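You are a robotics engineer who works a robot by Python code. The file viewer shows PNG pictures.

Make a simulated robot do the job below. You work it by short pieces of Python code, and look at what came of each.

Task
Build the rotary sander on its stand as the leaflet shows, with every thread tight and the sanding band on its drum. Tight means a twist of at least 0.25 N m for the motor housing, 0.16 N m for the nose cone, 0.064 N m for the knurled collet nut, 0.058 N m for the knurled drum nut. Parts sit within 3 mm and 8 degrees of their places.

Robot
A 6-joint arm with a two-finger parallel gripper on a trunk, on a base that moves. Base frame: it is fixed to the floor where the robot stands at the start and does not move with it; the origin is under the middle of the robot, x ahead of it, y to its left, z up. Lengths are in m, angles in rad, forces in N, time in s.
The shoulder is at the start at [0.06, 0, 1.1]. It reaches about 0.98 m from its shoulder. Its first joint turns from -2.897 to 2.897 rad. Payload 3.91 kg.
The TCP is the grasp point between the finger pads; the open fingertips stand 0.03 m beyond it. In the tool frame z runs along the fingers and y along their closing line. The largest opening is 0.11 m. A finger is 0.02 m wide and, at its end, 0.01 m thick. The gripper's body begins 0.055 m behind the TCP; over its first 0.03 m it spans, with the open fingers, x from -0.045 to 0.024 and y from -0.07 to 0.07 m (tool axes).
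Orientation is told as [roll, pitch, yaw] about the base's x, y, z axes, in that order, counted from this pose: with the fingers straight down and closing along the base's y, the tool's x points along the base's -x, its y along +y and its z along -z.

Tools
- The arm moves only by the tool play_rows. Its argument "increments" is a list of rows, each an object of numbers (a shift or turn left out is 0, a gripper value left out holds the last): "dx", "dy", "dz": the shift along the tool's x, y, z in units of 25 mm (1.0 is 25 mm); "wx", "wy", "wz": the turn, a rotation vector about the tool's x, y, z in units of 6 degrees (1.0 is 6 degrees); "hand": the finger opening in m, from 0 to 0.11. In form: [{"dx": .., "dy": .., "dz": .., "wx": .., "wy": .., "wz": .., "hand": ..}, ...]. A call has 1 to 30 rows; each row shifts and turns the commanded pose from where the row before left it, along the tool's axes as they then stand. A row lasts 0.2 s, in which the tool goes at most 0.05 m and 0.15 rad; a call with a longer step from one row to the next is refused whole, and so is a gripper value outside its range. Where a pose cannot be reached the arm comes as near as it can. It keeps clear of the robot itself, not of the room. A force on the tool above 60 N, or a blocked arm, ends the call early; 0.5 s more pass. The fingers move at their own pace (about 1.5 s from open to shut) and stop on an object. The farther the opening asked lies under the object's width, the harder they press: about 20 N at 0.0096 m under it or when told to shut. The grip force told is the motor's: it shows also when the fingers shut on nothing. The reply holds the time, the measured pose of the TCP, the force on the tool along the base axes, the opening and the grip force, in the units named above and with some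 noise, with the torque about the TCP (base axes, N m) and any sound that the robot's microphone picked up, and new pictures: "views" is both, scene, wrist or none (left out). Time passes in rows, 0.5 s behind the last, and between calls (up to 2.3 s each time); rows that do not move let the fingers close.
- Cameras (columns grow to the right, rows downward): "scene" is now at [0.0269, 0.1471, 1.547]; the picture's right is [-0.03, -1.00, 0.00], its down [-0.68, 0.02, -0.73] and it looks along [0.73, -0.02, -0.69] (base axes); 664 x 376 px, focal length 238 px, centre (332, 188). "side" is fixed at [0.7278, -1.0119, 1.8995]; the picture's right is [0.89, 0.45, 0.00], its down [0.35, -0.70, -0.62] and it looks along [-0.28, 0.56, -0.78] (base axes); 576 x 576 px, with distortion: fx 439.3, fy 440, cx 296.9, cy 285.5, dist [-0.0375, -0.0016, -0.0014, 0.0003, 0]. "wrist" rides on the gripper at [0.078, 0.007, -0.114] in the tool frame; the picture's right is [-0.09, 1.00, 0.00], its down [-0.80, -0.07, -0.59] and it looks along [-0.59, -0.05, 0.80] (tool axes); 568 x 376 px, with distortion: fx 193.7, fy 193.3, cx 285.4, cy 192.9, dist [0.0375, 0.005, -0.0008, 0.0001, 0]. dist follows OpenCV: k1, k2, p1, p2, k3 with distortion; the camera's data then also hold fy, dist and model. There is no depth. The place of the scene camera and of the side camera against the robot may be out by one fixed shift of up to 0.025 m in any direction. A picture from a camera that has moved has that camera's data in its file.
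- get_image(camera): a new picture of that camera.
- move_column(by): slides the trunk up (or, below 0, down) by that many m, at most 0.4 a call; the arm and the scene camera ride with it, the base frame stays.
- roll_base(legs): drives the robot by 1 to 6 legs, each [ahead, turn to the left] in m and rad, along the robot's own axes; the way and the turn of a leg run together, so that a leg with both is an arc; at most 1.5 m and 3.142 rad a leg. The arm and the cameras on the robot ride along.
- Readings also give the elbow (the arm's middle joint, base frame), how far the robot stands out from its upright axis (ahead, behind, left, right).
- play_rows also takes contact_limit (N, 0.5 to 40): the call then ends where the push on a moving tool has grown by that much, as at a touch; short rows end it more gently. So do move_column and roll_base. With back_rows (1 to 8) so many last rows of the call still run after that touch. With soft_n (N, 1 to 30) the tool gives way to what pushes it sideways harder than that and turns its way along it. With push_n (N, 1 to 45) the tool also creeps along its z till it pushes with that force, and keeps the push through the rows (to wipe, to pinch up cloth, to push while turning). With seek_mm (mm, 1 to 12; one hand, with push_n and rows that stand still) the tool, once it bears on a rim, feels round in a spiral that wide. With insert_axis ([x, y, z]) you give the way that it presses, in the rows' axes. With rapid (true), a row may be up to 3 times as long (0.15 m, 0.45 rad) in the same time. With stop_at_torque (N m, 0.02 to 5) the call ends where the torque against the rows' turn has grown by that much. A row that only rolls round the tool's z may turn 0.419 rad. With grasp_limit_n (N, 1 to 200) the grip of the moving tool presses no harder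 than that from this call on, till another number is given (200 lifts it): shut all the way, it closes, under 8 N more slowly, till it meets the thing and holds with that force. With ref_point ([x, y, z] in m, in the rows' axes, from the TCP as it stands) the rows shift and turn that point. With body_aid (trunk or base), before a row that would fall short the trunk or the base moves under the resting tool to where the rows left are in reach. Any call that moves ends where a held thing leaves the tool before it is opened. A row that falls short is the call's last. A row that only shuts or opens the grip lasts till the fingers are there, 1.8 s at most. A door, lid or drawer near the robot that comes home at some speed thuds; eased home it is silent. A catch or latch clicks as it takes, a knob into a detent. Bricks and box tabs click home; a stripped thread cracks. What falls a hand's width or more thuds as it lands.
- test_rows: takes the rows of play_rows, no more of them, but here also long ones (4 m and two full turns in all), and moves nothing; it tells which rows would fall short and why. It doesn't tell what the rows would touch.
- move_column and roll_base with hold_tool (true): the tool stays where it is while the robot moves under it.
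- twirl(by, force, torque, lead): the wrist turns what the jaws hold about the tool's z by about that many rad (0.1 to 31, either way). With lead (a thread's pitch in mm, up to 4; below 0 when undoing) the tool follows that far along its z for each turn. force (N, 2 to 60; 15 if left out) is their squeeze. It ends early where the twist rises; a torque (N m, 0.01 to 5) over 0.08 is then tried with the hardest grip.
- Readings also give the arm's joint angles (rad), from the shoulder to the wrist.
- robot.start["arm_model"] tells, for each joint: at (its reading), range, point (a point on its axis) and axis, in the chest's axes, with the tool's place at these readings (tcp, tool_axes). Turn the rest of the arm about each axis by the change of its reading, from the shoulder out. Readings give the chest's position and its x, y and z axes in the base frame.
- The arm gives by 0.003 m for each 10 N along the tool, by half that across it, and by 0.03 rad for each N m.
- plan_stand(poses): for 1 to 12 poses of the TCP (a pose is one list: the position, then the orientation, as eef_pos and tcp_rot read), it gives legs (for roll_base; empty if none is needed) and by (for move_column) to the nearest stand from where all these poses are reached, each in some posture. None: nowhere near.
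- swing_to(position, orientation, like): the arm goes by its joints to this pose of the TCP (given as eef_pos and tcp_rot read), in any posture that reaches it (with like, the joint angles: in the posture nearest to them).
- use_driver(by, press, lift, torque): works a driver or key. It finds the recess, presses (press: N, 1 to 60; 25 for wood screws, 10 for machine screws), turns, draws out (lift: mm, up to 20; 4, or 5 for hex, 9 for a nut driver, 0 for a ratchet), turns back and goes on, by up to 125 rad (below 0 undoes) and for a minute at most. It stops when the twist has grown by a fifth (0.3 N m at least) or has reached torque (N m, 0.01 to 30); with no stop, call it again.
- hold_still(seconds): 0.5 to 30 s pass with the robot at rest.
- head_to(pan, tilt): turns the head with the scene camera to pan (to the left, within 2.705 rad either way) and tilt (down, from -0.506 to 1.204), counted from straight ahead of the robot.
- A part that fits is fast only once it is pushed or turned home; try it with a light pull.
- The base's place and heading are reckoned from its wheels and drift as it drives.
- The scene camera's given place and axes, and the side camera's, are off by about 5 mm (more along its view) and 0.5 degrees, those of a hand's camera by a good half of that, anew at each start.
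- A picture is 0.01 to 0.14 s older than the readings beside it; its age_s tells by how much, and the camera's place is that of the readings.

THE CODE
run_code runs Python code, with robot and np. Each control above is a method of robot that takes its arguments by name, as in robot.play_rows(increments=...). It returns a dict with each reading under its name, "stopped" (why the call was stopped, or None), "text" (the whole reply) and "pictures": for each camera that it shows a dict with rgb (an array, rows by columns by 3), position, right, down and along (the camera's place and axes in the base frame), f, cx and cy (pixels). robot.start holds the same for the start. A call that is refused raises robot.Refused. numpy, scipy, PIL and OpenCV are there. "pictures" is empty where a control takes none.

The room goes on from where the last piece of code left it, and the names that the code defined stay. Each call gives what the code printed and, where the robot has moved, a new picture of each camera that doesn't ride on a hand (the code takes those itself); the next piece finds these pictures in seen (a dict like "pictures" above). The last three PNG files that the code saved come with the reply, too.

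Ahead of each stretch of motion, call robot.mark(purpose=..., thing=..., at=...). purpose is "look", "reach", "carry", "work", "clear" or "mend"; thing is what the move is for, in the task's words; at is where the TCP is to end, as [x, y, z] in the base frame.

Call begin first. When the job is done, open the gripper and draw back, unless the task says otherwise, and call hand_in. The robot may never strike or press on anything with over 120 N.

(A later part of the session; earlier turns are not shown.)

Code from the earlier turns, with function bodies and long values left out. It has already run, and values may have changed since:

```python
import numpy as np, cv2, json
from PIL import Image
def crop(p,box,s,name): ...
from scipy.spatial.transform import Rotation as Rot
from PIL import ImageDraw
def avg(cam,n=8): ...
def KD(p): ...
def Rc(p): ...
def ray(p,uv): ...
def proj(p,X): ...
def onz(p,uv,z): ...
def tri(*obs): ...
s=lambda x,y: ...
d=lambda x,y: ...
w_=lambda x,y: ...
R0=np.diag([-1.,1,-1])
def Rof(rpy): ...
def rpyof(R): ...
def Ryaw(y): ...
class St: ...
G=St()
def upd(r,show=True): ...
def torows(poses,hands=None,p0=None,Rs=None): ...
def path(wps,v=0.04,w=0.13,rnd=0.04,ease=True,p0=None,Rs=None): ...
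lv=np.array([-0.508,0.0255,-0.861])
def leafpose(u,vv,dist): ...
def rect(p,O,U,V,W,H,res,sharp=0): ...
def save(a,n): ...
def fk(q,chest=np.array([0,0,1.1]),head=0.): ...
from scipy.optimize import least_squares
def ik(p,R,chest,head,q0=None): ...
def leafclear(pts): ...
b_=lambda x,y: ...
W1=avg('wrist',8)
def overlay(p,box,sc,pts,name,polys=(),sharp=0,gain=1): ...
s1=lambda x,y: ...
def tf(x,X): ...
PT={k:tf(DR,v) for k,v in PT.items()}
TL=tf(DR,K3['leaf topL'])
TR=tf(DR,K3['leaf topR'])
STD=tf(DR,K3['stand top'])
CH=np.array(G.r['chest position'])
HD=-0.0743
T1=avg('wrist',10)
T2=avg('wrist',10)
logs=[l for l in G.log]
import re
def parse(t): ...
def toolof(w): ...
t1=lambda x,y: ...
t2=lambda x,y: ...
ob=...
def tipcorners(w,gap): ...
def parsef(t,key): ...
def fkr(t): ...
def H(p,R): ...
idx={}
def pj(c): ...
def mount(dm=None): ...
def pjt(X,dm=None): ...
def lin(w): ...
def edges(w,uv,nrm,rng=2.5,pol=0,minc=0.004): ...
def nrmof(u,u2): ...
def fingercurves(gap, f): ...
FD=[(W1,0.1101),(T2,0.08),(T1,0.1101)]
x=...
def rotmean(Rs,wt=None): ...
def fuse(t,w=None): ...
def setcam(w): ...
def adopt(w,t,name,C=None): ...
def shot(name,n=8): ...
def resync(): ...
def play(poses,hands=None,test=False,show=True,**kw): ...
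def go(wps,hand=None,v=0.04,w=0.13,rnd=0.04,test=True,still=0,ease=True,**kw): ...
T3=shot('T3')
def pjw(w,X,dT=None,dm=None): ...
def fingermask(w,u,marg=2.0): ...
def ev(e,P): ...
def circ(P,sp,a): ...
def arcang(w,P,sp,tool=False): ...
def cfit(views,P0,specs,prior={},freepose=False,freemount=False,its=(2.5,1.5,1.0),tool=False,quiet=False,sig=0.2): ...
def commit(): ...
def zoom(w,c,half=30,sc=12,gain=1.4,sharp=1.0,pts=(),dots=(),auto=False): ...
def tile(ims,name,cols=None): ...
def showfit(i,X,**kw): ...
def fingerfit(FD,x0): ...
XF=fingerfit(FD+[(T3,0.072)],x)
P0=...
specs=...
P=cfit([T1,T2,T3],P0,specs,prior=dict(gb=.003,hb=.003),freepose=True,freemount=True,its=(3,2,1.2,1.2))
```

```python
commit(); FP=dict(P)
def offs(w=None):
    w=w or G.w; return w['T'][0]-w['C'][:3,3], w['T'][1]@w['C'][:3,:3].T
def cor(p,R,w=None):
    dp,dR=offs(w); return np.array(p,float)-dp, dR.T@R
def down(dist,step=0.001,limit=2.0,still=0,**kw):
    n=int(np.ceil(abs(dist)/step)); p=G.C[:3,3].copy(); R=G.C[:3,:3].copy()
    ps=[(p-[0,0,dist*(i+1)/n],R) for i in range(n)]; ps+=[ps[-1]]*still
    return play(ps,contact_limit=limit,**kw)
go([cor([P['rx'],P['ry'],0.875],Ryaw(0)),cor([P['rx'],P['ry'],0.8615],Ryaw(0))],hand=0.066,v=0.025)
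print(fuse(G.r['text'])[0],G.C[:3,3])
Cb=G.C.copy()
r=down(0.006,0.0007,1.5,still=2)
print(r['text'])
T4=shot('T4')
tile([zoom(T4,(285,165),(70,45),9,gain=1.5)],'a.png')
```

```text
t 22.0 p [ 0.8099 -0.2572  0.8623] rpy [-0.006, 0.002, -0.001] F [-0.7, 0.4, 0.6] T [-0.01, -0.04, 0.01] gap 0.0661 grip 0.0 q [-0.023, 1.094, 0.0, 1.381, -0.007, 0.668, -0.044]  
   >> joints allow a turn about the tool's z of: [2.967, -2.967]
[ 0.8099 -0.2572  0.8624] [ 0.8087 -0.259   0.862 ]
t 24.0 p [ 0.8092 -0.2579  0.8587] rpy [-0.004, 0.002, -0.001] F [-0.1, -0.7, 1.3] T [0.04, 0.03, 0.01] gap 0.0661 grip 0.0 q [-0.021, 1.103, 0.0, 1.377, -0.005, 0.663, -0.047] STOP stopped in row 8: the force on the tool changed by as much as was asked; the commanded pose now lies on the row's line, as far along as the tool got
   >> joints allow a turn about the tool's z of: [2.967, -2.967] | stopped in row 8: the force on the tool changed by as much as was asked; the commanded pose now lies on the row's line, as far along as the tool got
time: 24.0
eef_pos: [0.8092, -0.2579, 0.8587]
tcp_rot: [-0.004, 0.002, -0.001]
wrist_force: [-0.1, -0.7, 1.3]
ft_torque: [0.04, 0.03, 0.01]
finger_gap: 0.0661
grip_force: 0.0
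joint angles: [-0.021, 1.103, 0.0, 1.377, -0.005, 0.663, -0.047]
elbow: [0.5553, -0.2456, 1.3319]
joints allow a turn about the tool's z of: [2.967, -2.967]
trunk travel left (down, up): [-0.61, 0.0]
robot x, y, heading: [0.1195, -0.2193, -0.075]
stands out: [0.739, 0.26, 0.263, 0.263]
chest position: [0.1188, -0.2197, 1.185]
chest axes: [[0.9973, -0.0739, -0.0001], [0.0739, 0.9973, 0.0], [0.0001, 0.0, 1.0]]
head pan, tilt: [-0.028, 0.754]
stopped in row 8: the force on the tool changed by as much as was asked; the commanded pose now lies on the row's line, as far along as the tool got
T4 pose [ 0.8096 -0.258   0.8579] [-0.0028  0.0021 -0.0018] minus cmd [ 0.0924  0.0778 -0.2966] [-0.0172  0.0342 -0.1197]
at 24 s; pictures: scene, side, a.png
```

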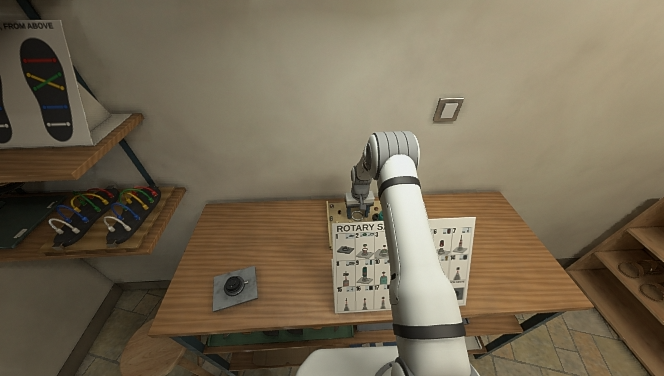

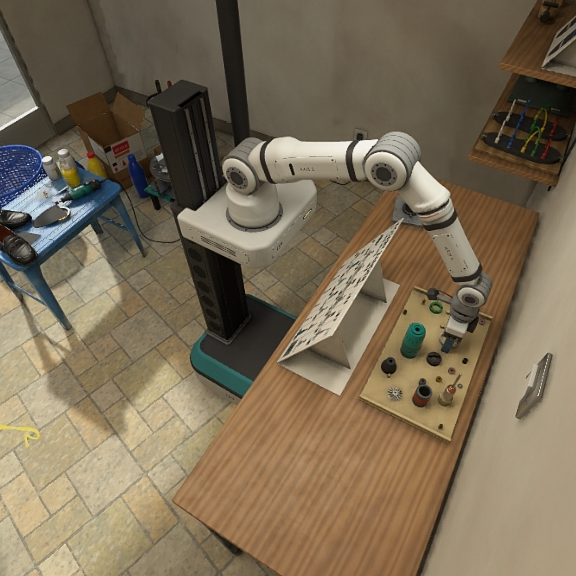

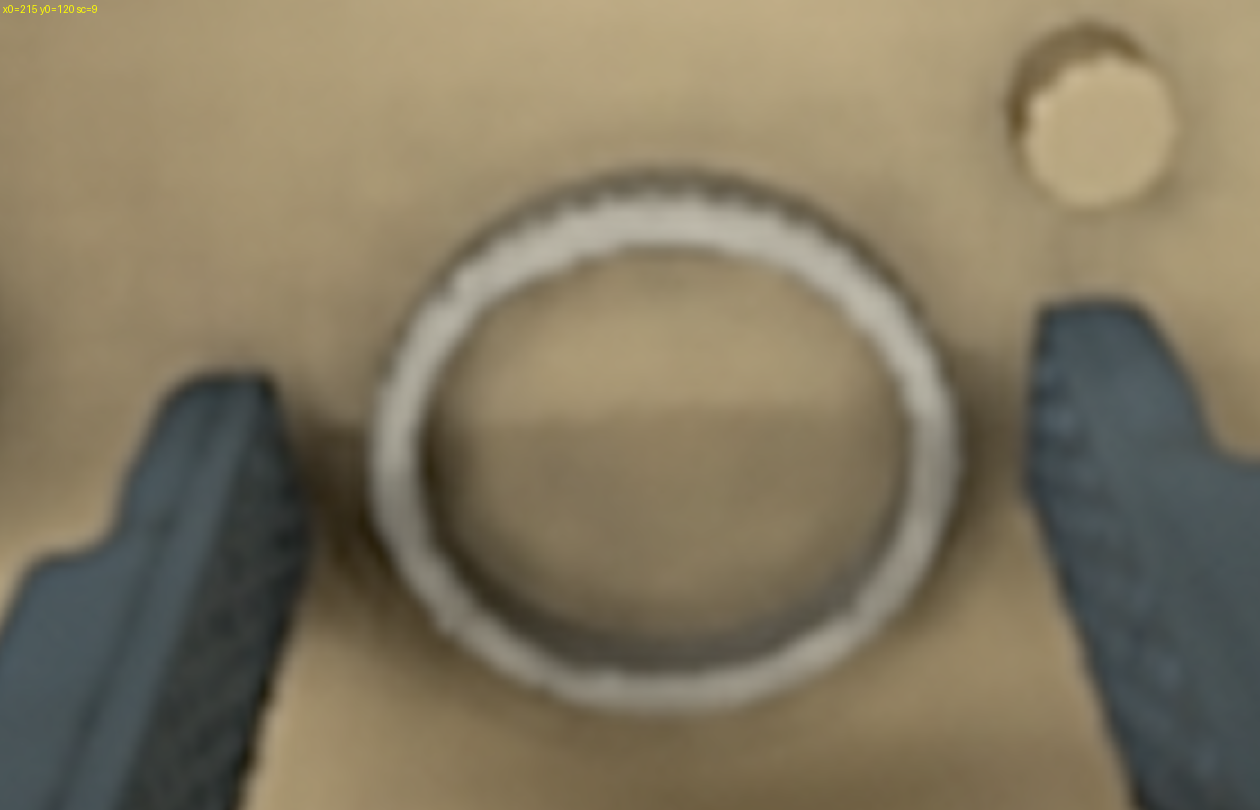

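```python
ZF=0.8282
def shut(gap=0.0,dz=0.0,**kw):
    if dz: 
        ps=[(G.C[:3,3]+[0,0,dz],G.C[:3,:3].copy())]; ps.append(ps[0]); return play(ps,[None,gap],**kw)
    return play([(G.C[:3,3].copy(),G.C[:3,:3].copy())],[gap],**kw)
def armclear(wps):
    ps=path(wps,0.04,0.13,0.08,True,G.C[:3,3],G.C[:3,:3]); q=G.r['joint angles']; m=[];mc=[]
    e=np.linspace(TL,TR,43); sheet=np.vstack([e+lv*t for t in np.linspace(0,.297,15)])
    for p,R in ps:
        q,er=ik(p,R,CH,HD,q); m.append(leafclear(fk(q,CH,HD)[2]).min()); mc.append(min(np.linalg.norm(sheet-(p+R@k),axis=1).min() for k in(np.array([0.085,0.007,-0.12]),np.array([0,.07,-.07]),np.array([0,-.07,-.07]))))
    print('arm axis clear',min(m),'camera/body clear',round(min(mc),3))
shut(dz=0.0008)
T5=shot('T5')
p=G.C[:3,3].copy()
wps=[(p+[0,0,0.085],Ryaw(0)),([0.76,-0.03,0.97],Ryaw(0)),([0.555,0.125,0.965],Ryaw(0))]
armclear(wps)
robot.mark(purpose='carry',thing='trim ring',at=[0.547,0.215,0.875])
go(wps,rnd=0.08)
A1=shot('A1')
tile([zoom(T5,(285,165),(70,45),5,gain=1.5),zoom(A1,(285,165),(70,45),5,gain=1.5)],'a.png')
overlay(A1,(200,0,568,220),4,{'s':STD},'b.png',sharp=1,gain=1.5)
```

```text
t 25.5 p [ 0.8097 -0.257   0.8592] rpy [-0.004, 0.002, -0.001] F [0.3, 0.1, 0.2] T [0.01, -0.02, -0.01] gap 0.0505 grip 20.6 q [-0.021, 1.1, 0.0, 1.379, -0.005, 0.665, -0.047]  
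   >> joints allow a turn about the tool's z of: [2.967, -2.967]
T5 pose [ 0.8097 -0.2575  0.8594] [-0.0028  0.0028 -0.0016] minus cmd [0.1749 0.5285 0.4282] [-0.0377  0.6978  0.041 ]
arm axis clear 0.174 camera/body clear 0.114
t 29.2 p [0.5532 0.1253 0.9657] rpy [0.002, 0.0, -0.002] F [-1.4, 0.2, -0.4] T [0.0, 0.03, -0.03] gap 0.0505 grip 19.7 q [-0.824, 0.7, 0.0, 1.895, 0.003, 0.546, 0.747]  
   >> joints allow a turn about the tool's z of: [2.269, -3.665]
A1 pose [0.5534 0.125  0.9653] [ 0.0029  0.0007 -0.0006] minus cmd [-1.5851  0.0017  0.2857] [ 2.894   0.6686 -0.5754]
at 29 s; pictures: scene, side, a.png, b.png
```

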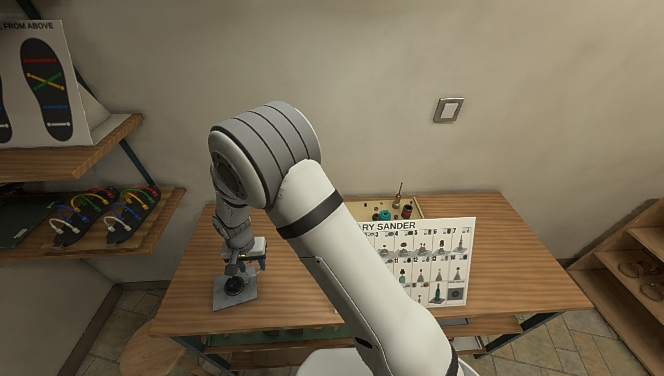

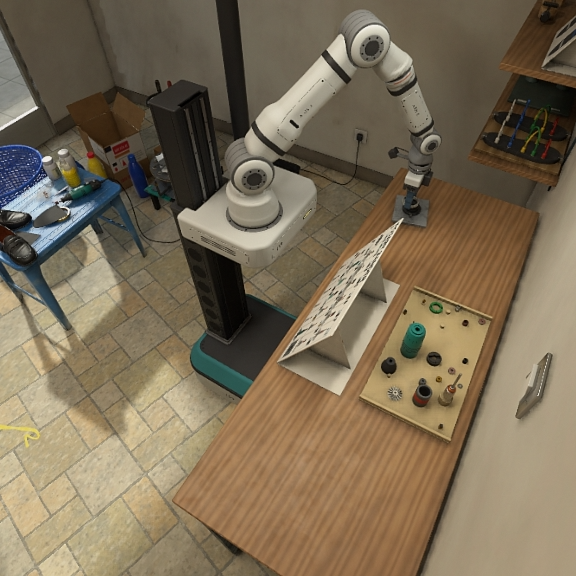

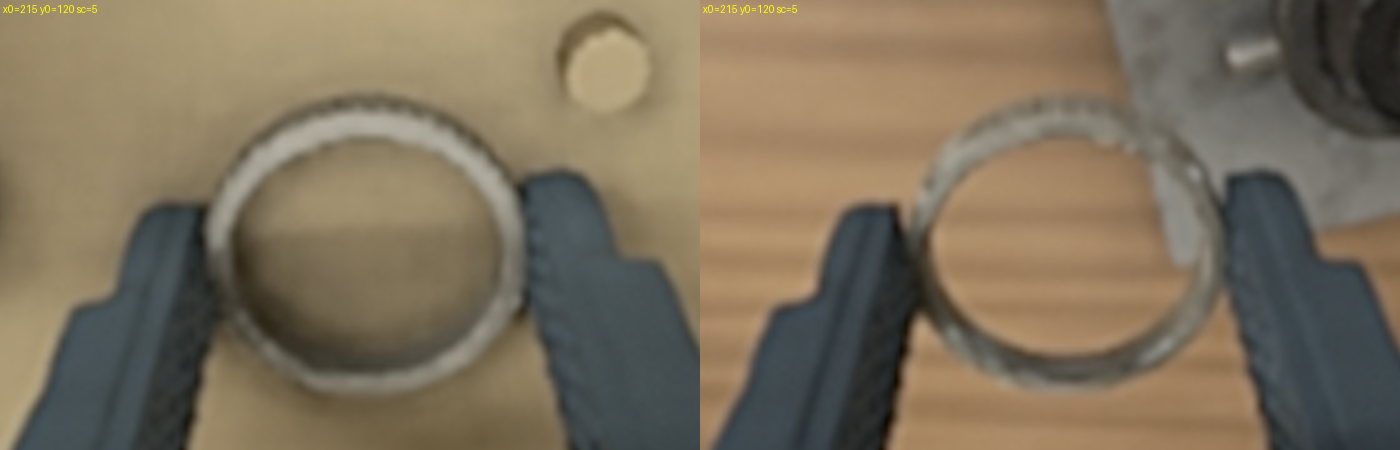

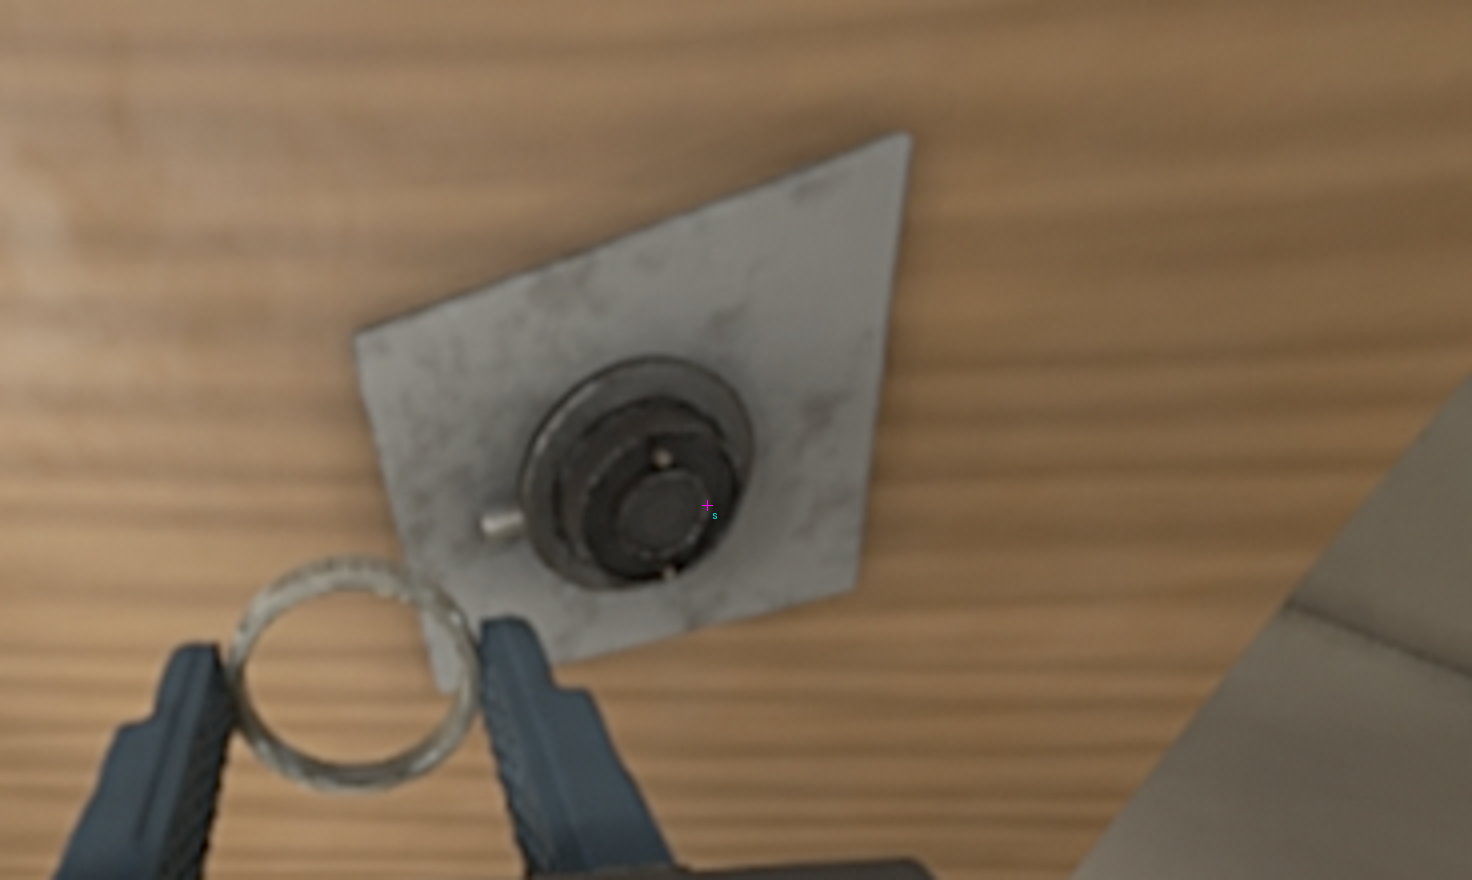

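```python
a1=lambda x,y:(200+x/4-.5,y/4-.5)
cs=[a1(355,338),a1(912,131),a1(858,587),a1(440,693)]
for z in(0.828,0.832,0.836):
    Cn=np.array([onz(A1,c,z) for c in cs]); print(z,Cn.mean(0),np.linalg.norm(Cn-np.roll(Cn,1,0),axis=1))
c0=np.array([onz(A1,c,0.832) for c in cs]).mean(0)
o,dd=ray(A1,a1(664,513)); print('boss top at y',o+dd*(c0[1]-o[1])/dd[1])
go([([c0[0],c0[1],0.935],Ryaw(0))],v=0.035)
A2=shot('A2')
tile([zoom(A1,a1(640,480),(42,42),9,gain=1.6,auto=99.5),zoom(A2,pjw(A2,[c0[0],c0[1],0.86])[0],(42,42),9,gain=1.6,auto=97)],'a.png')
overlay(A2,(150,40,430,220),5,{'s':c0},'b.png',sharp=1,gain=1.5)
```

```text
0.828 [0.5527 0.2113 0.828 ] [0.1195 0.1397 0.1207 0.1424]
0.832 [0.5514 0.21   0.832 ] [0.1176 0.1375 0.1187 0.1401]
0.836 [0.5502 0.2087 0.836 ] [0.1156 0.1352 0.1168 0.1378]
boss top at y [0.5513 0.21   0.8672]
t 30.5 p [0.5506 0.2095 0.9349] rpy [0.004, 0.0, -0.004] F [-0.4, 0.0, -1.1] T [0.01, 0.03, -0.01] gap 0.0505 grip 20.2 q [-0.935, 0.852, 0.0, 1.676, 0.003, 0.614, 0.86]  
   >> joints allow a turn about the tool's z of: [2.094, -3.84]
A2 pose [0.5507 0.2088 0.9344] [ 0.0035  0.0013 -0.0028] minus cmd [-0.7473 -1.143  -0.6271] [ 3.4599  1.2636 -2.7555]
at 30 s; pictures: scene, side, a.png, b.png
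```

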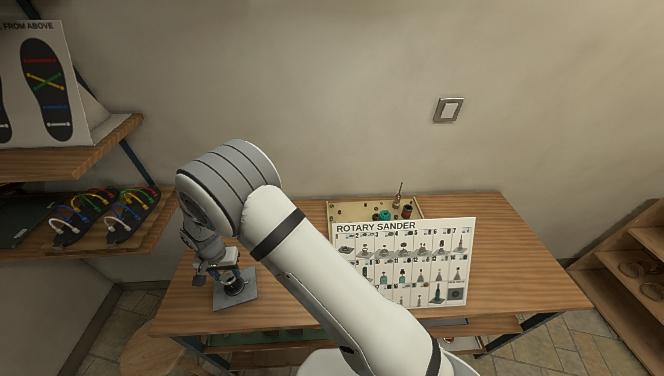

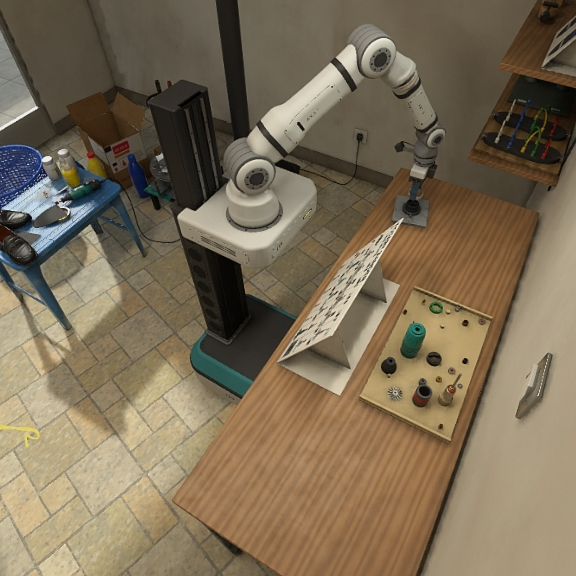

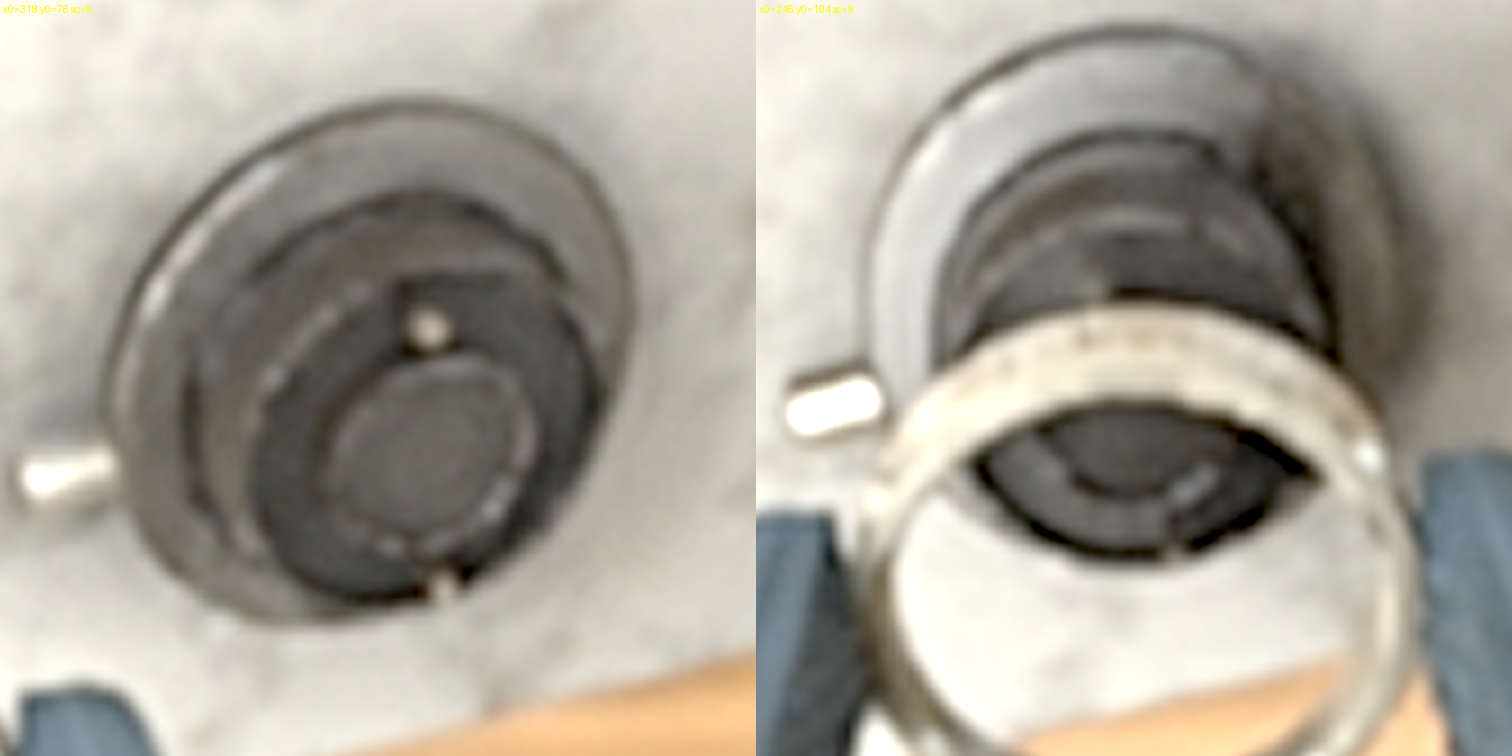

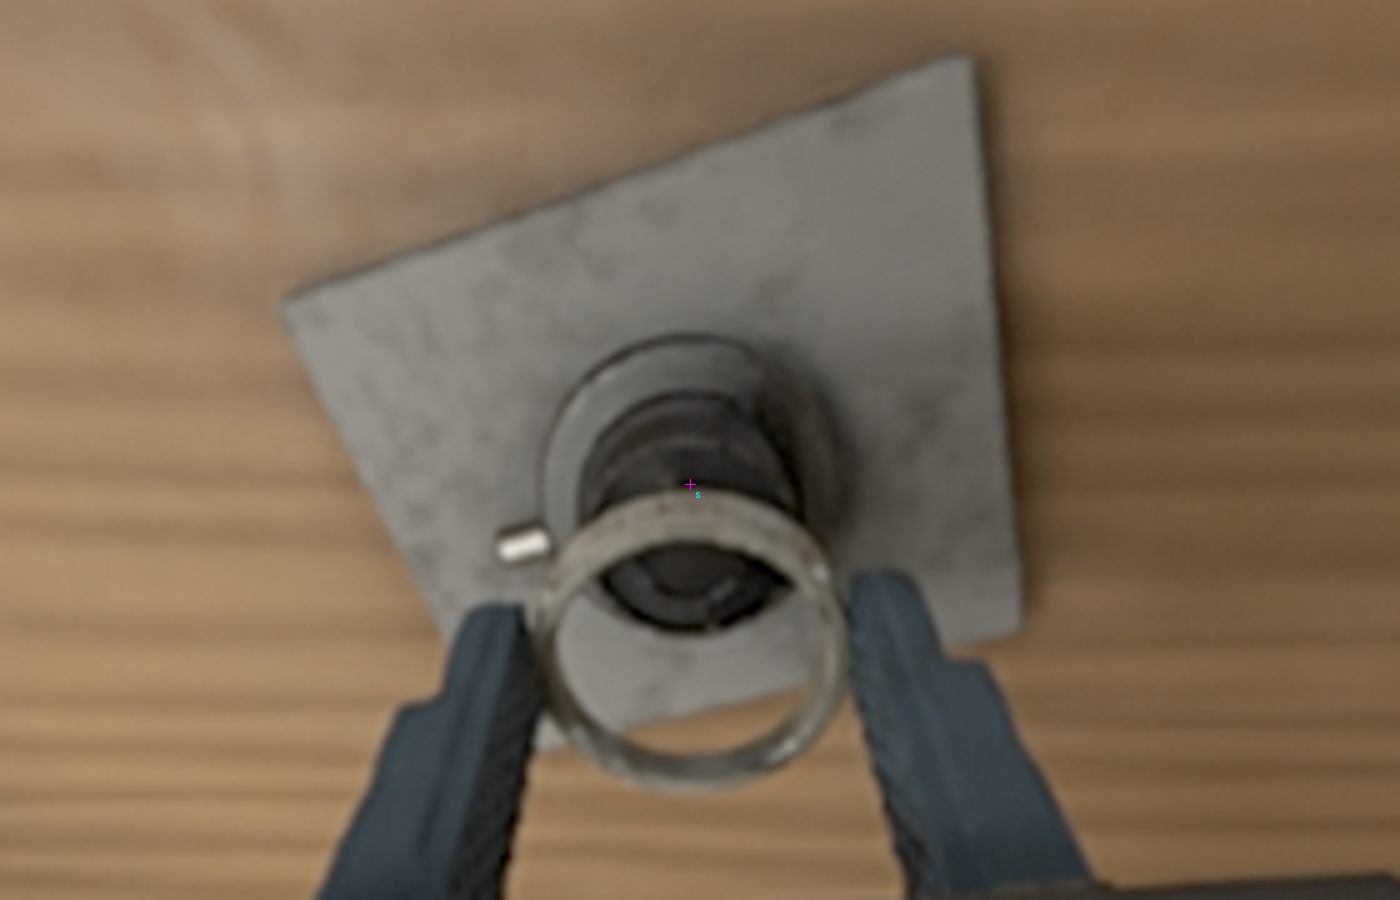

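```python
_circ=circ; _arcang=arcang
def platepts(P,a,cam):
    # a in [0,4): side index + fraction
    i=np.floor(a).astype(int); t=(a-i)*2-1; hw=np.array([P['pa'],P['pb'],P['pa'],P['pb']])[i]; hl=np.array([P['pb'],P['pa'],P['pb'],P['pa']])[i]
    an=P['psi']+i*np.pi/2; n=np.c_[np.cos(an),np.sin(an)]; tt=np.c_[-n[:,1],n[:,0]]; c=np.array([P['sx'],P['sy']])
    xy=c+n*hw[:,None]+tt*(hl*t)[:,None]; vis=((cam[:2]-c)@n.T)>hw
    return np.c_[xy,np.where(vis,P['pz']-P['pt'],P['pz'])]
def circ(P,sp,a):
    if sp[4]=='plate': return platepts(P,a,sp[6][0]['position'])
    return _circ(P,sp,a)
def arcang(w,P,sp,tool=False):
    if sp[4]=='plate':
        a=np.concatenate([i+np.linspace(.04,.96,40) for i in range(4)])
        u=pjw(w,platepts(P,a,w['position'])); ok=np.ones(len(a),bool)
        for hull in w.get('occ',[]): ok&=np.array([cv2.pointPolygonTest(hull,(float(x),float(y)),True)<-3 for x,y in u])
        return a[ok]
    a=_arcang(w,P,sp,tool)
    if not tool and w.get('occ') and not (len(sp)>7):
        u=pjw(w,_circ(P,sp,a)); ok=np.ones(len(a),bool)
        for hull in w.get('occ',[]): ok&=np.array([cv2.pointPolygonTest(hull,(float(x),float(y)),True)<-2 for x,y in u])
        if ok.any(): a=a[ok]
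    return a
def hullt(r,z0,z1,c=(0,0)):
    a=np.linspace(0,6.283,40); return cv2.convexHull(pjt(np.vstack([np.c_[c[0]+r*np.cos(a),c[1]+r*np.sin(a),np.full(40,z)] for z in(z0,z1)])).astype(np.float32))
def platespec(w): return ('sx','sy','pz',0.06,'plate',[1,0.1,-1],[w])
for w in(A1,A2): w['occ']=[hullt(.026,.023,.031)]
P0=dict(sx=.5514,sy=.21,pz=.831,pt=.01,pa=.06,pb=.07,psi=0.205)
PSd=cfit([A1,A2],P0,[platespec(A1),platespec(A2)],prior=dict(psi=.1,pt=.002),freepose=True,its=(4,2,1.2))
commit()
ims=[showfit(i,[.5514,.21,.83],half=(95,80),sc=4) for i in(0,1)]
tile(ims,'a.png')
z1=lambda x,y:(318+x/9-.5,78+y/9-.5); z2=lambda x,y:(246+(x-756)/9-.5,104+y/9-.5)
print('pin far',tri((A1,z1(445,587)),(A2,z2(1178,553))))
for z in(.87,.874,.878): a,b=onz(A1,z1(445,587),z),onz(A1,z1(428,328),z); print(z,(a+b)/2,np.linalg.norm(a-b),np.degrees(np.arctan2(*(a-b)[[1,0]])))
# ring in hand
Ph=cfit([T5],dict(x=0,y=0,z=.0235,ro=.02576,ri=.0224),[('x','y','z','ro','all',[0.3,-0.2,-1]),('x','y','z','ri','all',[-0.3,0.2,1])],prior=dict(z=0.001,ro=1e-4,ri=1e-4),tool=True)
tile([showfit(0,[0,0,.0235],half=45,sc=8)],'b.png')
```

```text
fit n 212 mad px 0.203 sx=552.58(0.63) sy=210.71(0.40) pz=829.63(1.63) pt=10.10(1.97) pa=60.86(0.44) pb=71.60(0.50) psi=198.67(1.19)
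dT [[-0.0485  0.0813  0.1927  0.1857  0.3341 -0.1727]
 [ 0.0469 -0.0822 -0.1905 -0.0759 -0.1841  0.2082]]
pin far (array([0.5667, 0.2129, 0.8713]), [0.0, 0.0])
0.87 [0.5517 0.2099 0.87  ] 0.031966097253103544 12.662508147881237
0.874 [0.5503 0.2083 0.874 ] 0.031348934705109334 12.662508147881294
0.878 [0.5488 0.2068 0.878 ] 0.03073177215711511 12.662508147881253
fit n 237 mad px 0.272 x=-1.29(0.23) y=-0.08(0.04) z=23.43(0.39) ro=25.80(0.07) ri=22.36(0.07)
at 30 s; pictures: a.png, b.png
```

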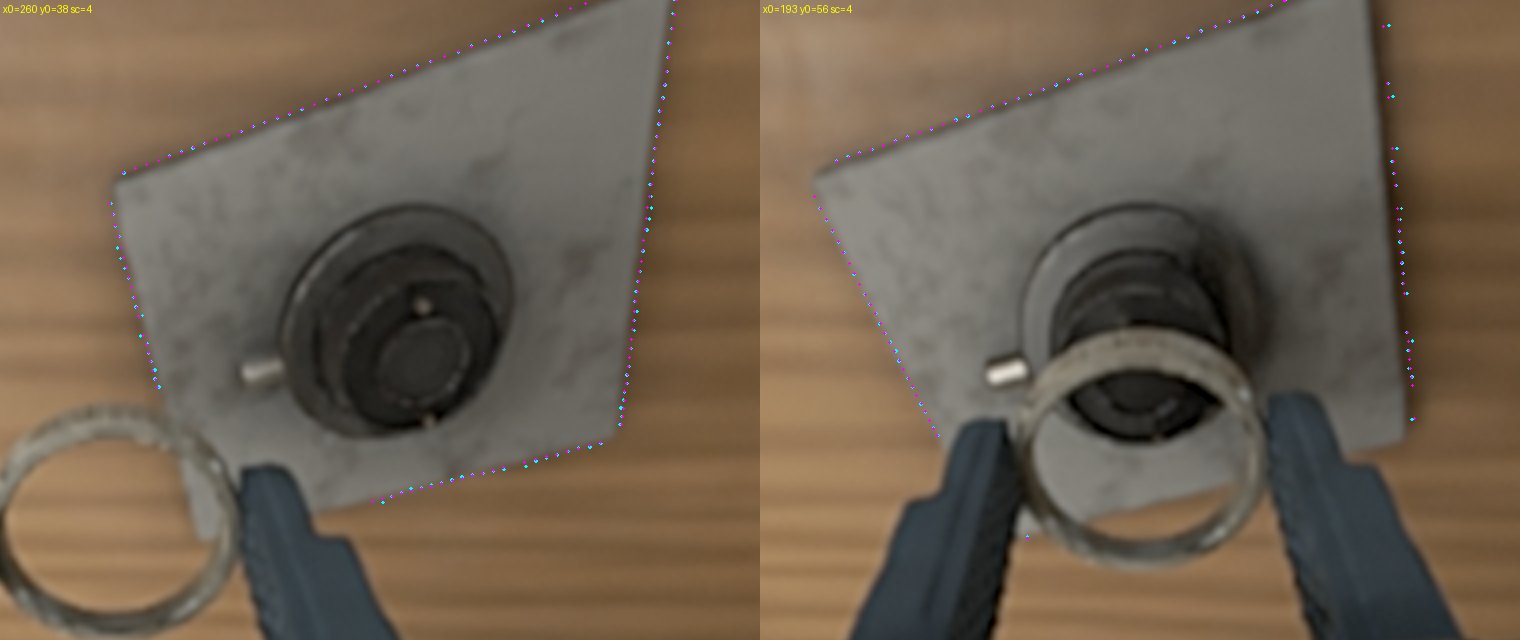

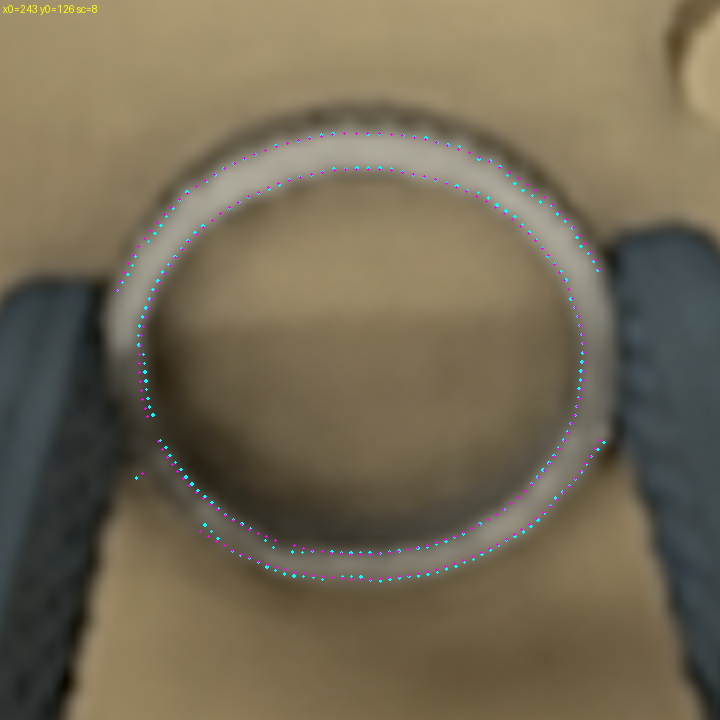

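```python
def platespec(w): return ('sx','sy','pz',0.06,'plate',[0,0.1,-1],[w])
P0=dict(sx=.5514,sy=.21,pz=.831,pt=0.,pa=.06,pb=.07,psi=0.2)
for w in(A1,A2): w['T']=w['T0']; setcam(w)
PSd=cfit([A1,A2],P0,[platespec(A1),platespec(A2)],prior=dict(psi=.1,pt=0),freepose=True,its=(3,2,1.2))
commit()
ims=[showfit(i,[.5514,.21,.83],half=(95,80),sc=4) for i in(0,1)]
tile(ims,'a.png')
def rz(w,c,uv):
    """radius and height of a point seen on the near/far meridian: returns line of solutions"""
    o,dd=ray(w,uv); return [(round(z,3),round(float(np.linalg.norm((o+dd*(z-o[2])/dd[2])[:2]-c))*1e3,1)) for z in np.arange(.83,.876,.005)]
c=np.array([PSd['sx'],PSd['sy']])
def rings(w,c,lst,ctr,**kw):
    a=np.linspace(0,2*np.pi,60,endpoint=False); pts=[u for r_,z in lst for u in pjw(w,np.c_[c[0]+r_*np.cos(a),c[1]+r_*np.sin(a),np.full(60,z)])]
    return zoom(w,pjw(w,[c[0],c[1],ctr])[0],pts=pts,**kw)
lst=[(.0335,.838),(.0255,.846),(.022,.860),(.0115,.867)]
tile([rings(w,c,lst,.85,half=38,sc=10,gain=1.6,auto=97) for w in(A1,A2)],'b.png')
```

```text
fit n 230 mad px 0.193 sx=551.97(0.62) sy=209.43(0.40) pz=831.20(1.61) pa=59.45(0.41) pb=69.44(0.48) psi=202.31(1.18)
dT [[ 0.1625 -0.1006 -0.2902 -0.4803 -0.4102  0.0055]
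 [-0.1632  0.1017  0.2899  0.0795  0.254  -0.1259]]
at 30 s; pictures: a.png, b.png
```

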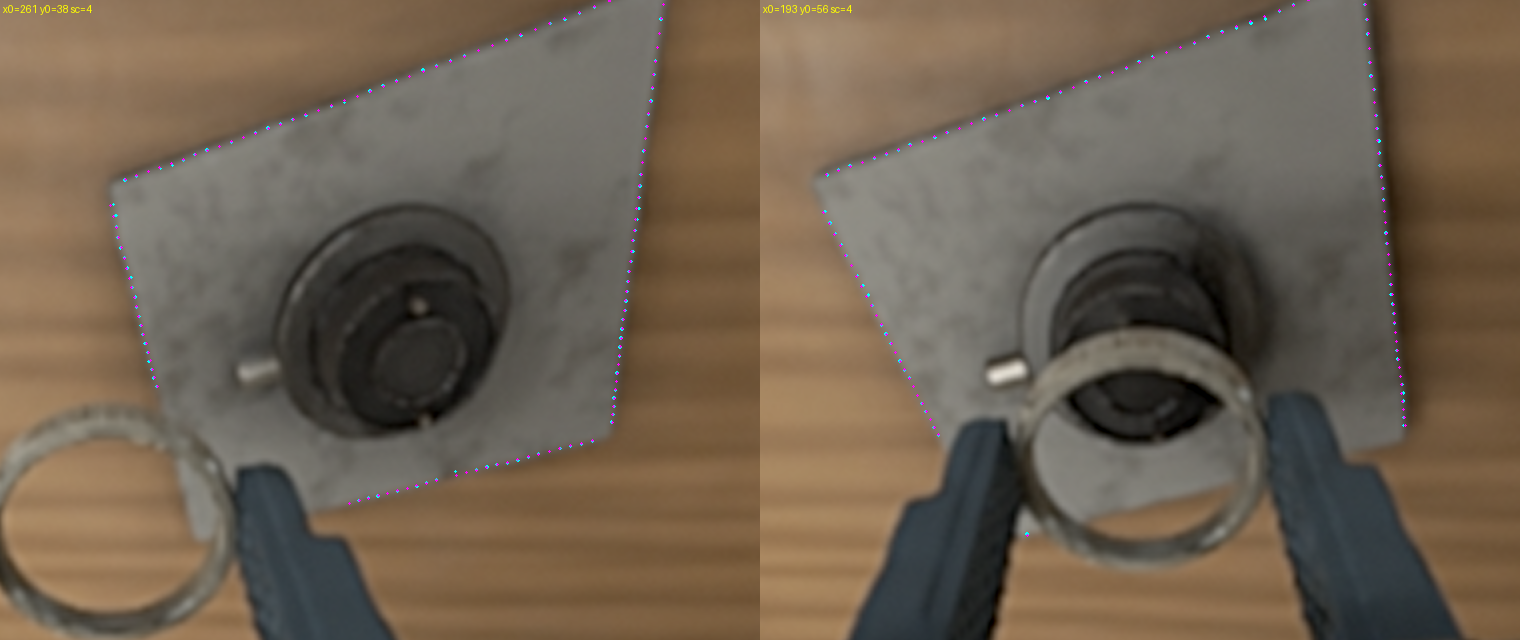

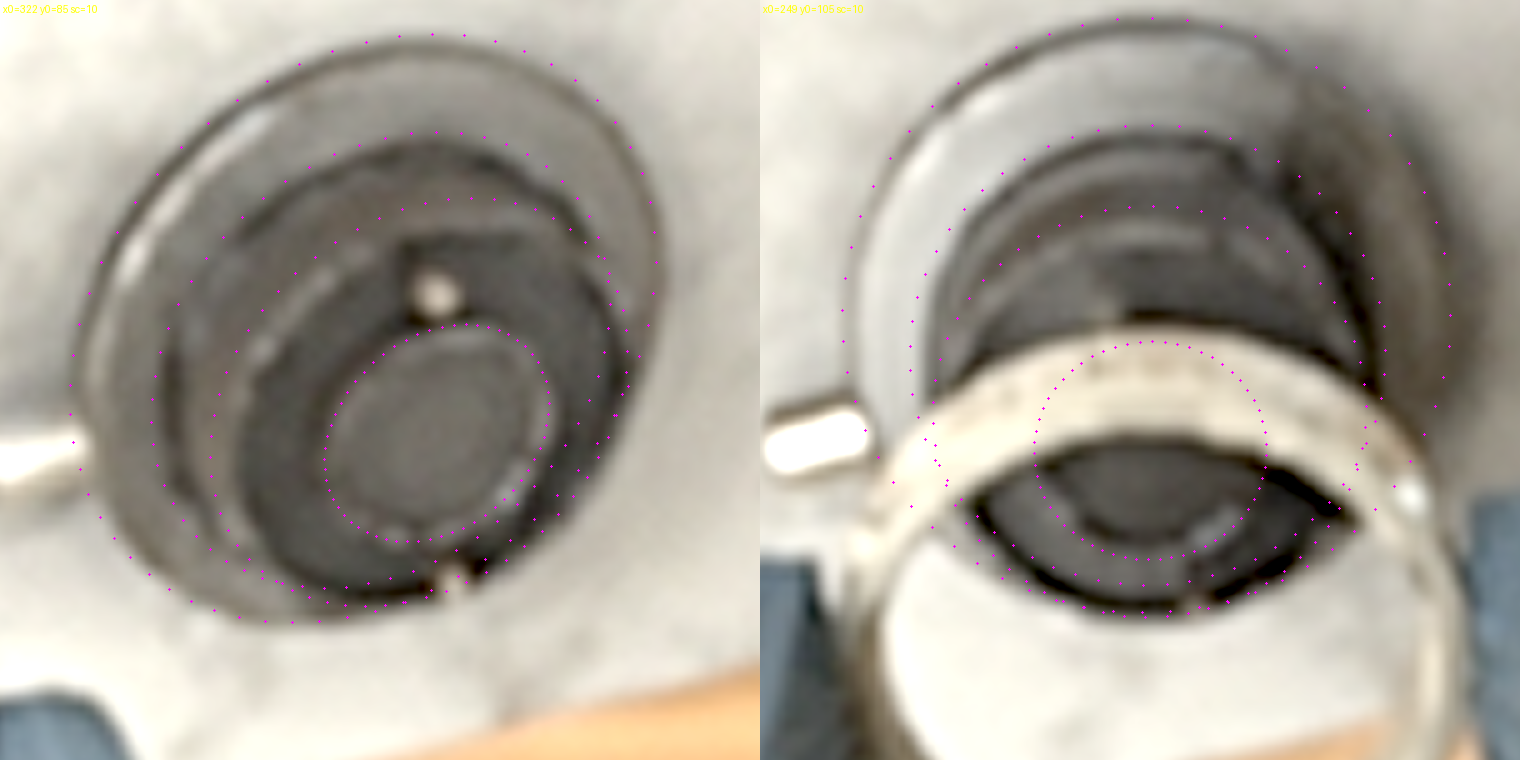

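```python
SP=dict(PSd)
def tcp_for(target_xy,inhand,R,z):
    v=R@np.array([inhand[0],inhand[1],inhand[2] if len(inhand)>2 else 0]); return np.array([target_xy[0]-v[0],target_xy[1]-v[1],z])
pt=tcp_for((SP['sx'],SP['sy']),(-0.00129,-0.00008),Ryaw(0),0.898)
go([cor(pt,Ryaw(0))],v=0.02)
A3=shot('A3'); A3['occ']=A2['occ']
PSd=cfit([A1,A2,A3],dict(SP),[platespec(w) for w in(A1,A2,A3)],prior=dict(psi=.1,pt=0),freepose=True,its=(2,1.2)); commit(); SP=dict(PSd)
c=np.array([SP['sx'],SP['sy']]); print('ring centre - axis',(A3['T'][0]+A3['T'][1]@[-.00129,-.00008,.03])[:2]-c)
tile([rings(A3,c,[(.021,.862)],.86,half=(60,48),sc=10,gain=1.6,auto=97)],'a.png')
```

```text
t 31.4 p [0.5515 0.209  0.8991] rpy [0.004, 0.0, -0.004] F [1.0, -0.3, 0.1] T [0.02, 0.0, 0.02] gap 0.0505 grip 19.5 q [-0.935, 0.922, 0.0, 1.658, 0.003, 0.56, 0.86]  
   >> joints allow a turn about the tool's z of: [2.094, -3.84]
A3 pose [0.5514 0.2094 0.8988] [ 0.0039  0.0005 -0.0023] minus cmd [-0.2277 -1.1195  0.5001] [ 7.4477  2.0501 -5.2047]
fit n 345 mad px 0.209 sx=551.73(0.48) sy=209.18(0.27) pz=832.19(1.13) pa=59.14(0.31) pb=69.22(0.36) psi=201.78(0.94)
dT [[ 0.2864 -0.0084 -0.2974 -0.323  -0.15   -0.15  ]
 [-0.0455 -0.0924  0.5137 -0.1758  0.1634 -0.2905]
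 [-0.2403  0.1015 -0.2178  0.1617 -0.1512  0.2229]]
ring centre - axis [0.0007 0.0004]
at 31 s; pictures: scene, side, a.png
```

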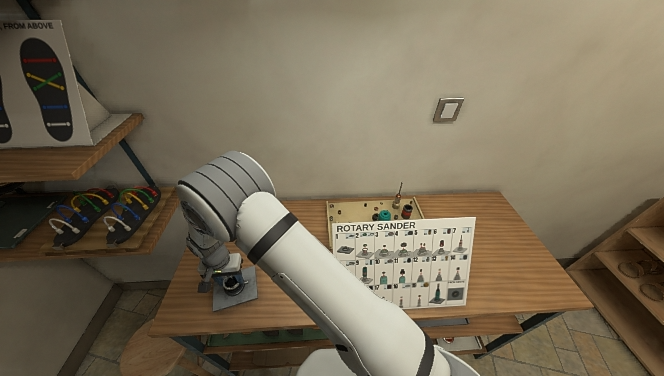

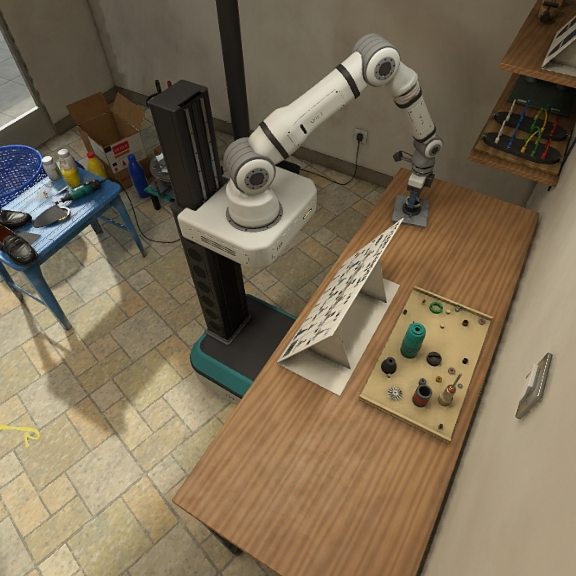

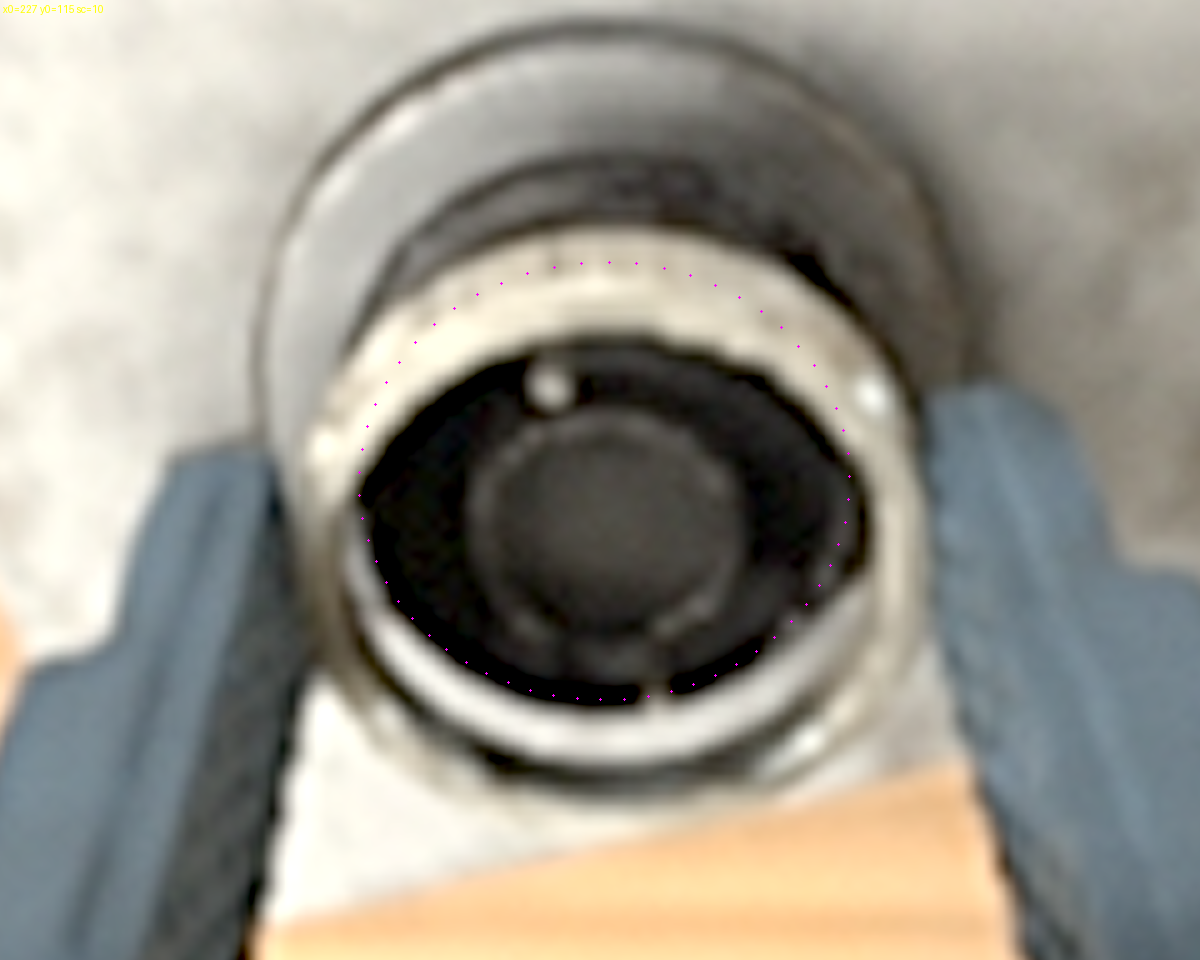

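```python
def play(poses,hands=None,test=False,show=True,**kw):
    C0=G.C.copy(); a0=fuse(G.r['text'])[0]
    rows=torows(poses,hands,G.C[:3,3],G.C[:3,:3])
    if test:
        t=robot.test_rows(increments=rows)['text']
        if not t.startswith('every row is in reach'): print('TEST:',t); raise RuntimeError('out of reach')
    r=upd(robot.play_rows(increments=rows,**kw),show=show)
    a1_,R1=fuse(r['text'])
    if r['stopped']:
        m=re.search(r'row (\d+)',r['stopped']); k=min(int(m.group(1))-1,len(poses)-1) if m else len(poses)-1
        G.C=H(poses[k][0],poses[k][1]); G.C[2,3]=a1_[2]-(a0[2]-C0[2,3])
        if 'seek_mm' in kw or 'soft_n' in kw or 'stop_at_torque' in kw: G.C[:2,3]=a1_[:2]-(a0[:2]-C0[:2,3])
        if 'stop_at_torque' in kw: G.C[:3,:3]=Ryaw(rpyof(R1)[2])
    else:
        G.C=H(*poses[-1])
        if 'push_n' in kw: G.C[2,3]=a1_[2]-(a0[2]-C0[2,3])
        if 'seek_mm' in kw or 'soft_n' in kw: G.C[:2,3]=a1_[:2]-(a0[:2]-C0[:2,3])
    if show: print('   fused',a1_,rpyof(R1))
    return r
def upd(r,show=True):
    G.r=r; G.p=np.array(r['eef_pos']); G.R=Rof(r['tcp_rot'])
    if show: print('t',r['time'],'p',G.p,'rpy',r['tcp_rot'],'F',r.get('mean force',r['wrist_force']),'T',r['ft_torque'],'gap',r['finger_gap'],'grip',r['grip_force'],'q6',r['joint angles'][6])
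    known=('time','eef_pos','tcp_rot','wrist_force','mean force','ft_torque','finger_gap','grip_force','joint angles','elbow','trunk travel','robot x, y','stands out','chest ','head pan','joints allow')
    ex=[l for l in r['text'].split('\n') if not l.startswith(known)]
    if ex: print('   >>',' | '.join(ex))
    G.log.append(r['text'])
    return r
def down(dist,step=0.001,limit=2.0,still=0,shift=(0,0),nsh=2,**kw):
    n=int(np.ceil(abs(dist)/step-1e-9)); p=G.C[:3,3].copy(); R=G.C[:3,:3].copy(); sh=np.array([shift[0],shift[1],0.])
    ps=[(p+sh*min(1,(i+1)/nsh)-[0,0,dist*(i+1)/n],R) for i in range(n)]; ps+=[ps[-1]]*still
    return play(ps,contact_limit=limit,**kw)
r=down(0.028,0.0014,3,shift=(-0.0007,-0.0004))
A4=shot('A4')
tile([rings(A4,c,[(.021,.862)],.855,half=(60,48),sc=8,gain=1.6,auto=97)],'a.png')
```

```text
t 34.9 p [0.5504 0.2097 0.8801] rpy [0.004, 0.0, -0.004] F [0.0, 0.1, 1.7] T [0.0, 0.0, 0.01] gap 0.0505 grip 20.2 q6 0.86
   >> stopped in row 15: the force on the tool changed by as much as was asked; the commanded pose now lies on the row's line, as far along as the tool got
   fused [0.551  0.2092 0.881 ] [ 0.0036  0.0004 -0.0026]
A4 pose [0.551  0.2094 0.8811] [ 0.0035  0.0003 -0.0023] minus cmd [ 0.0878 -0.7663  0.4768] [ 7.0834  1.8084 -5.1862]
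at 35 s; pictures: scene, side, a.png
```

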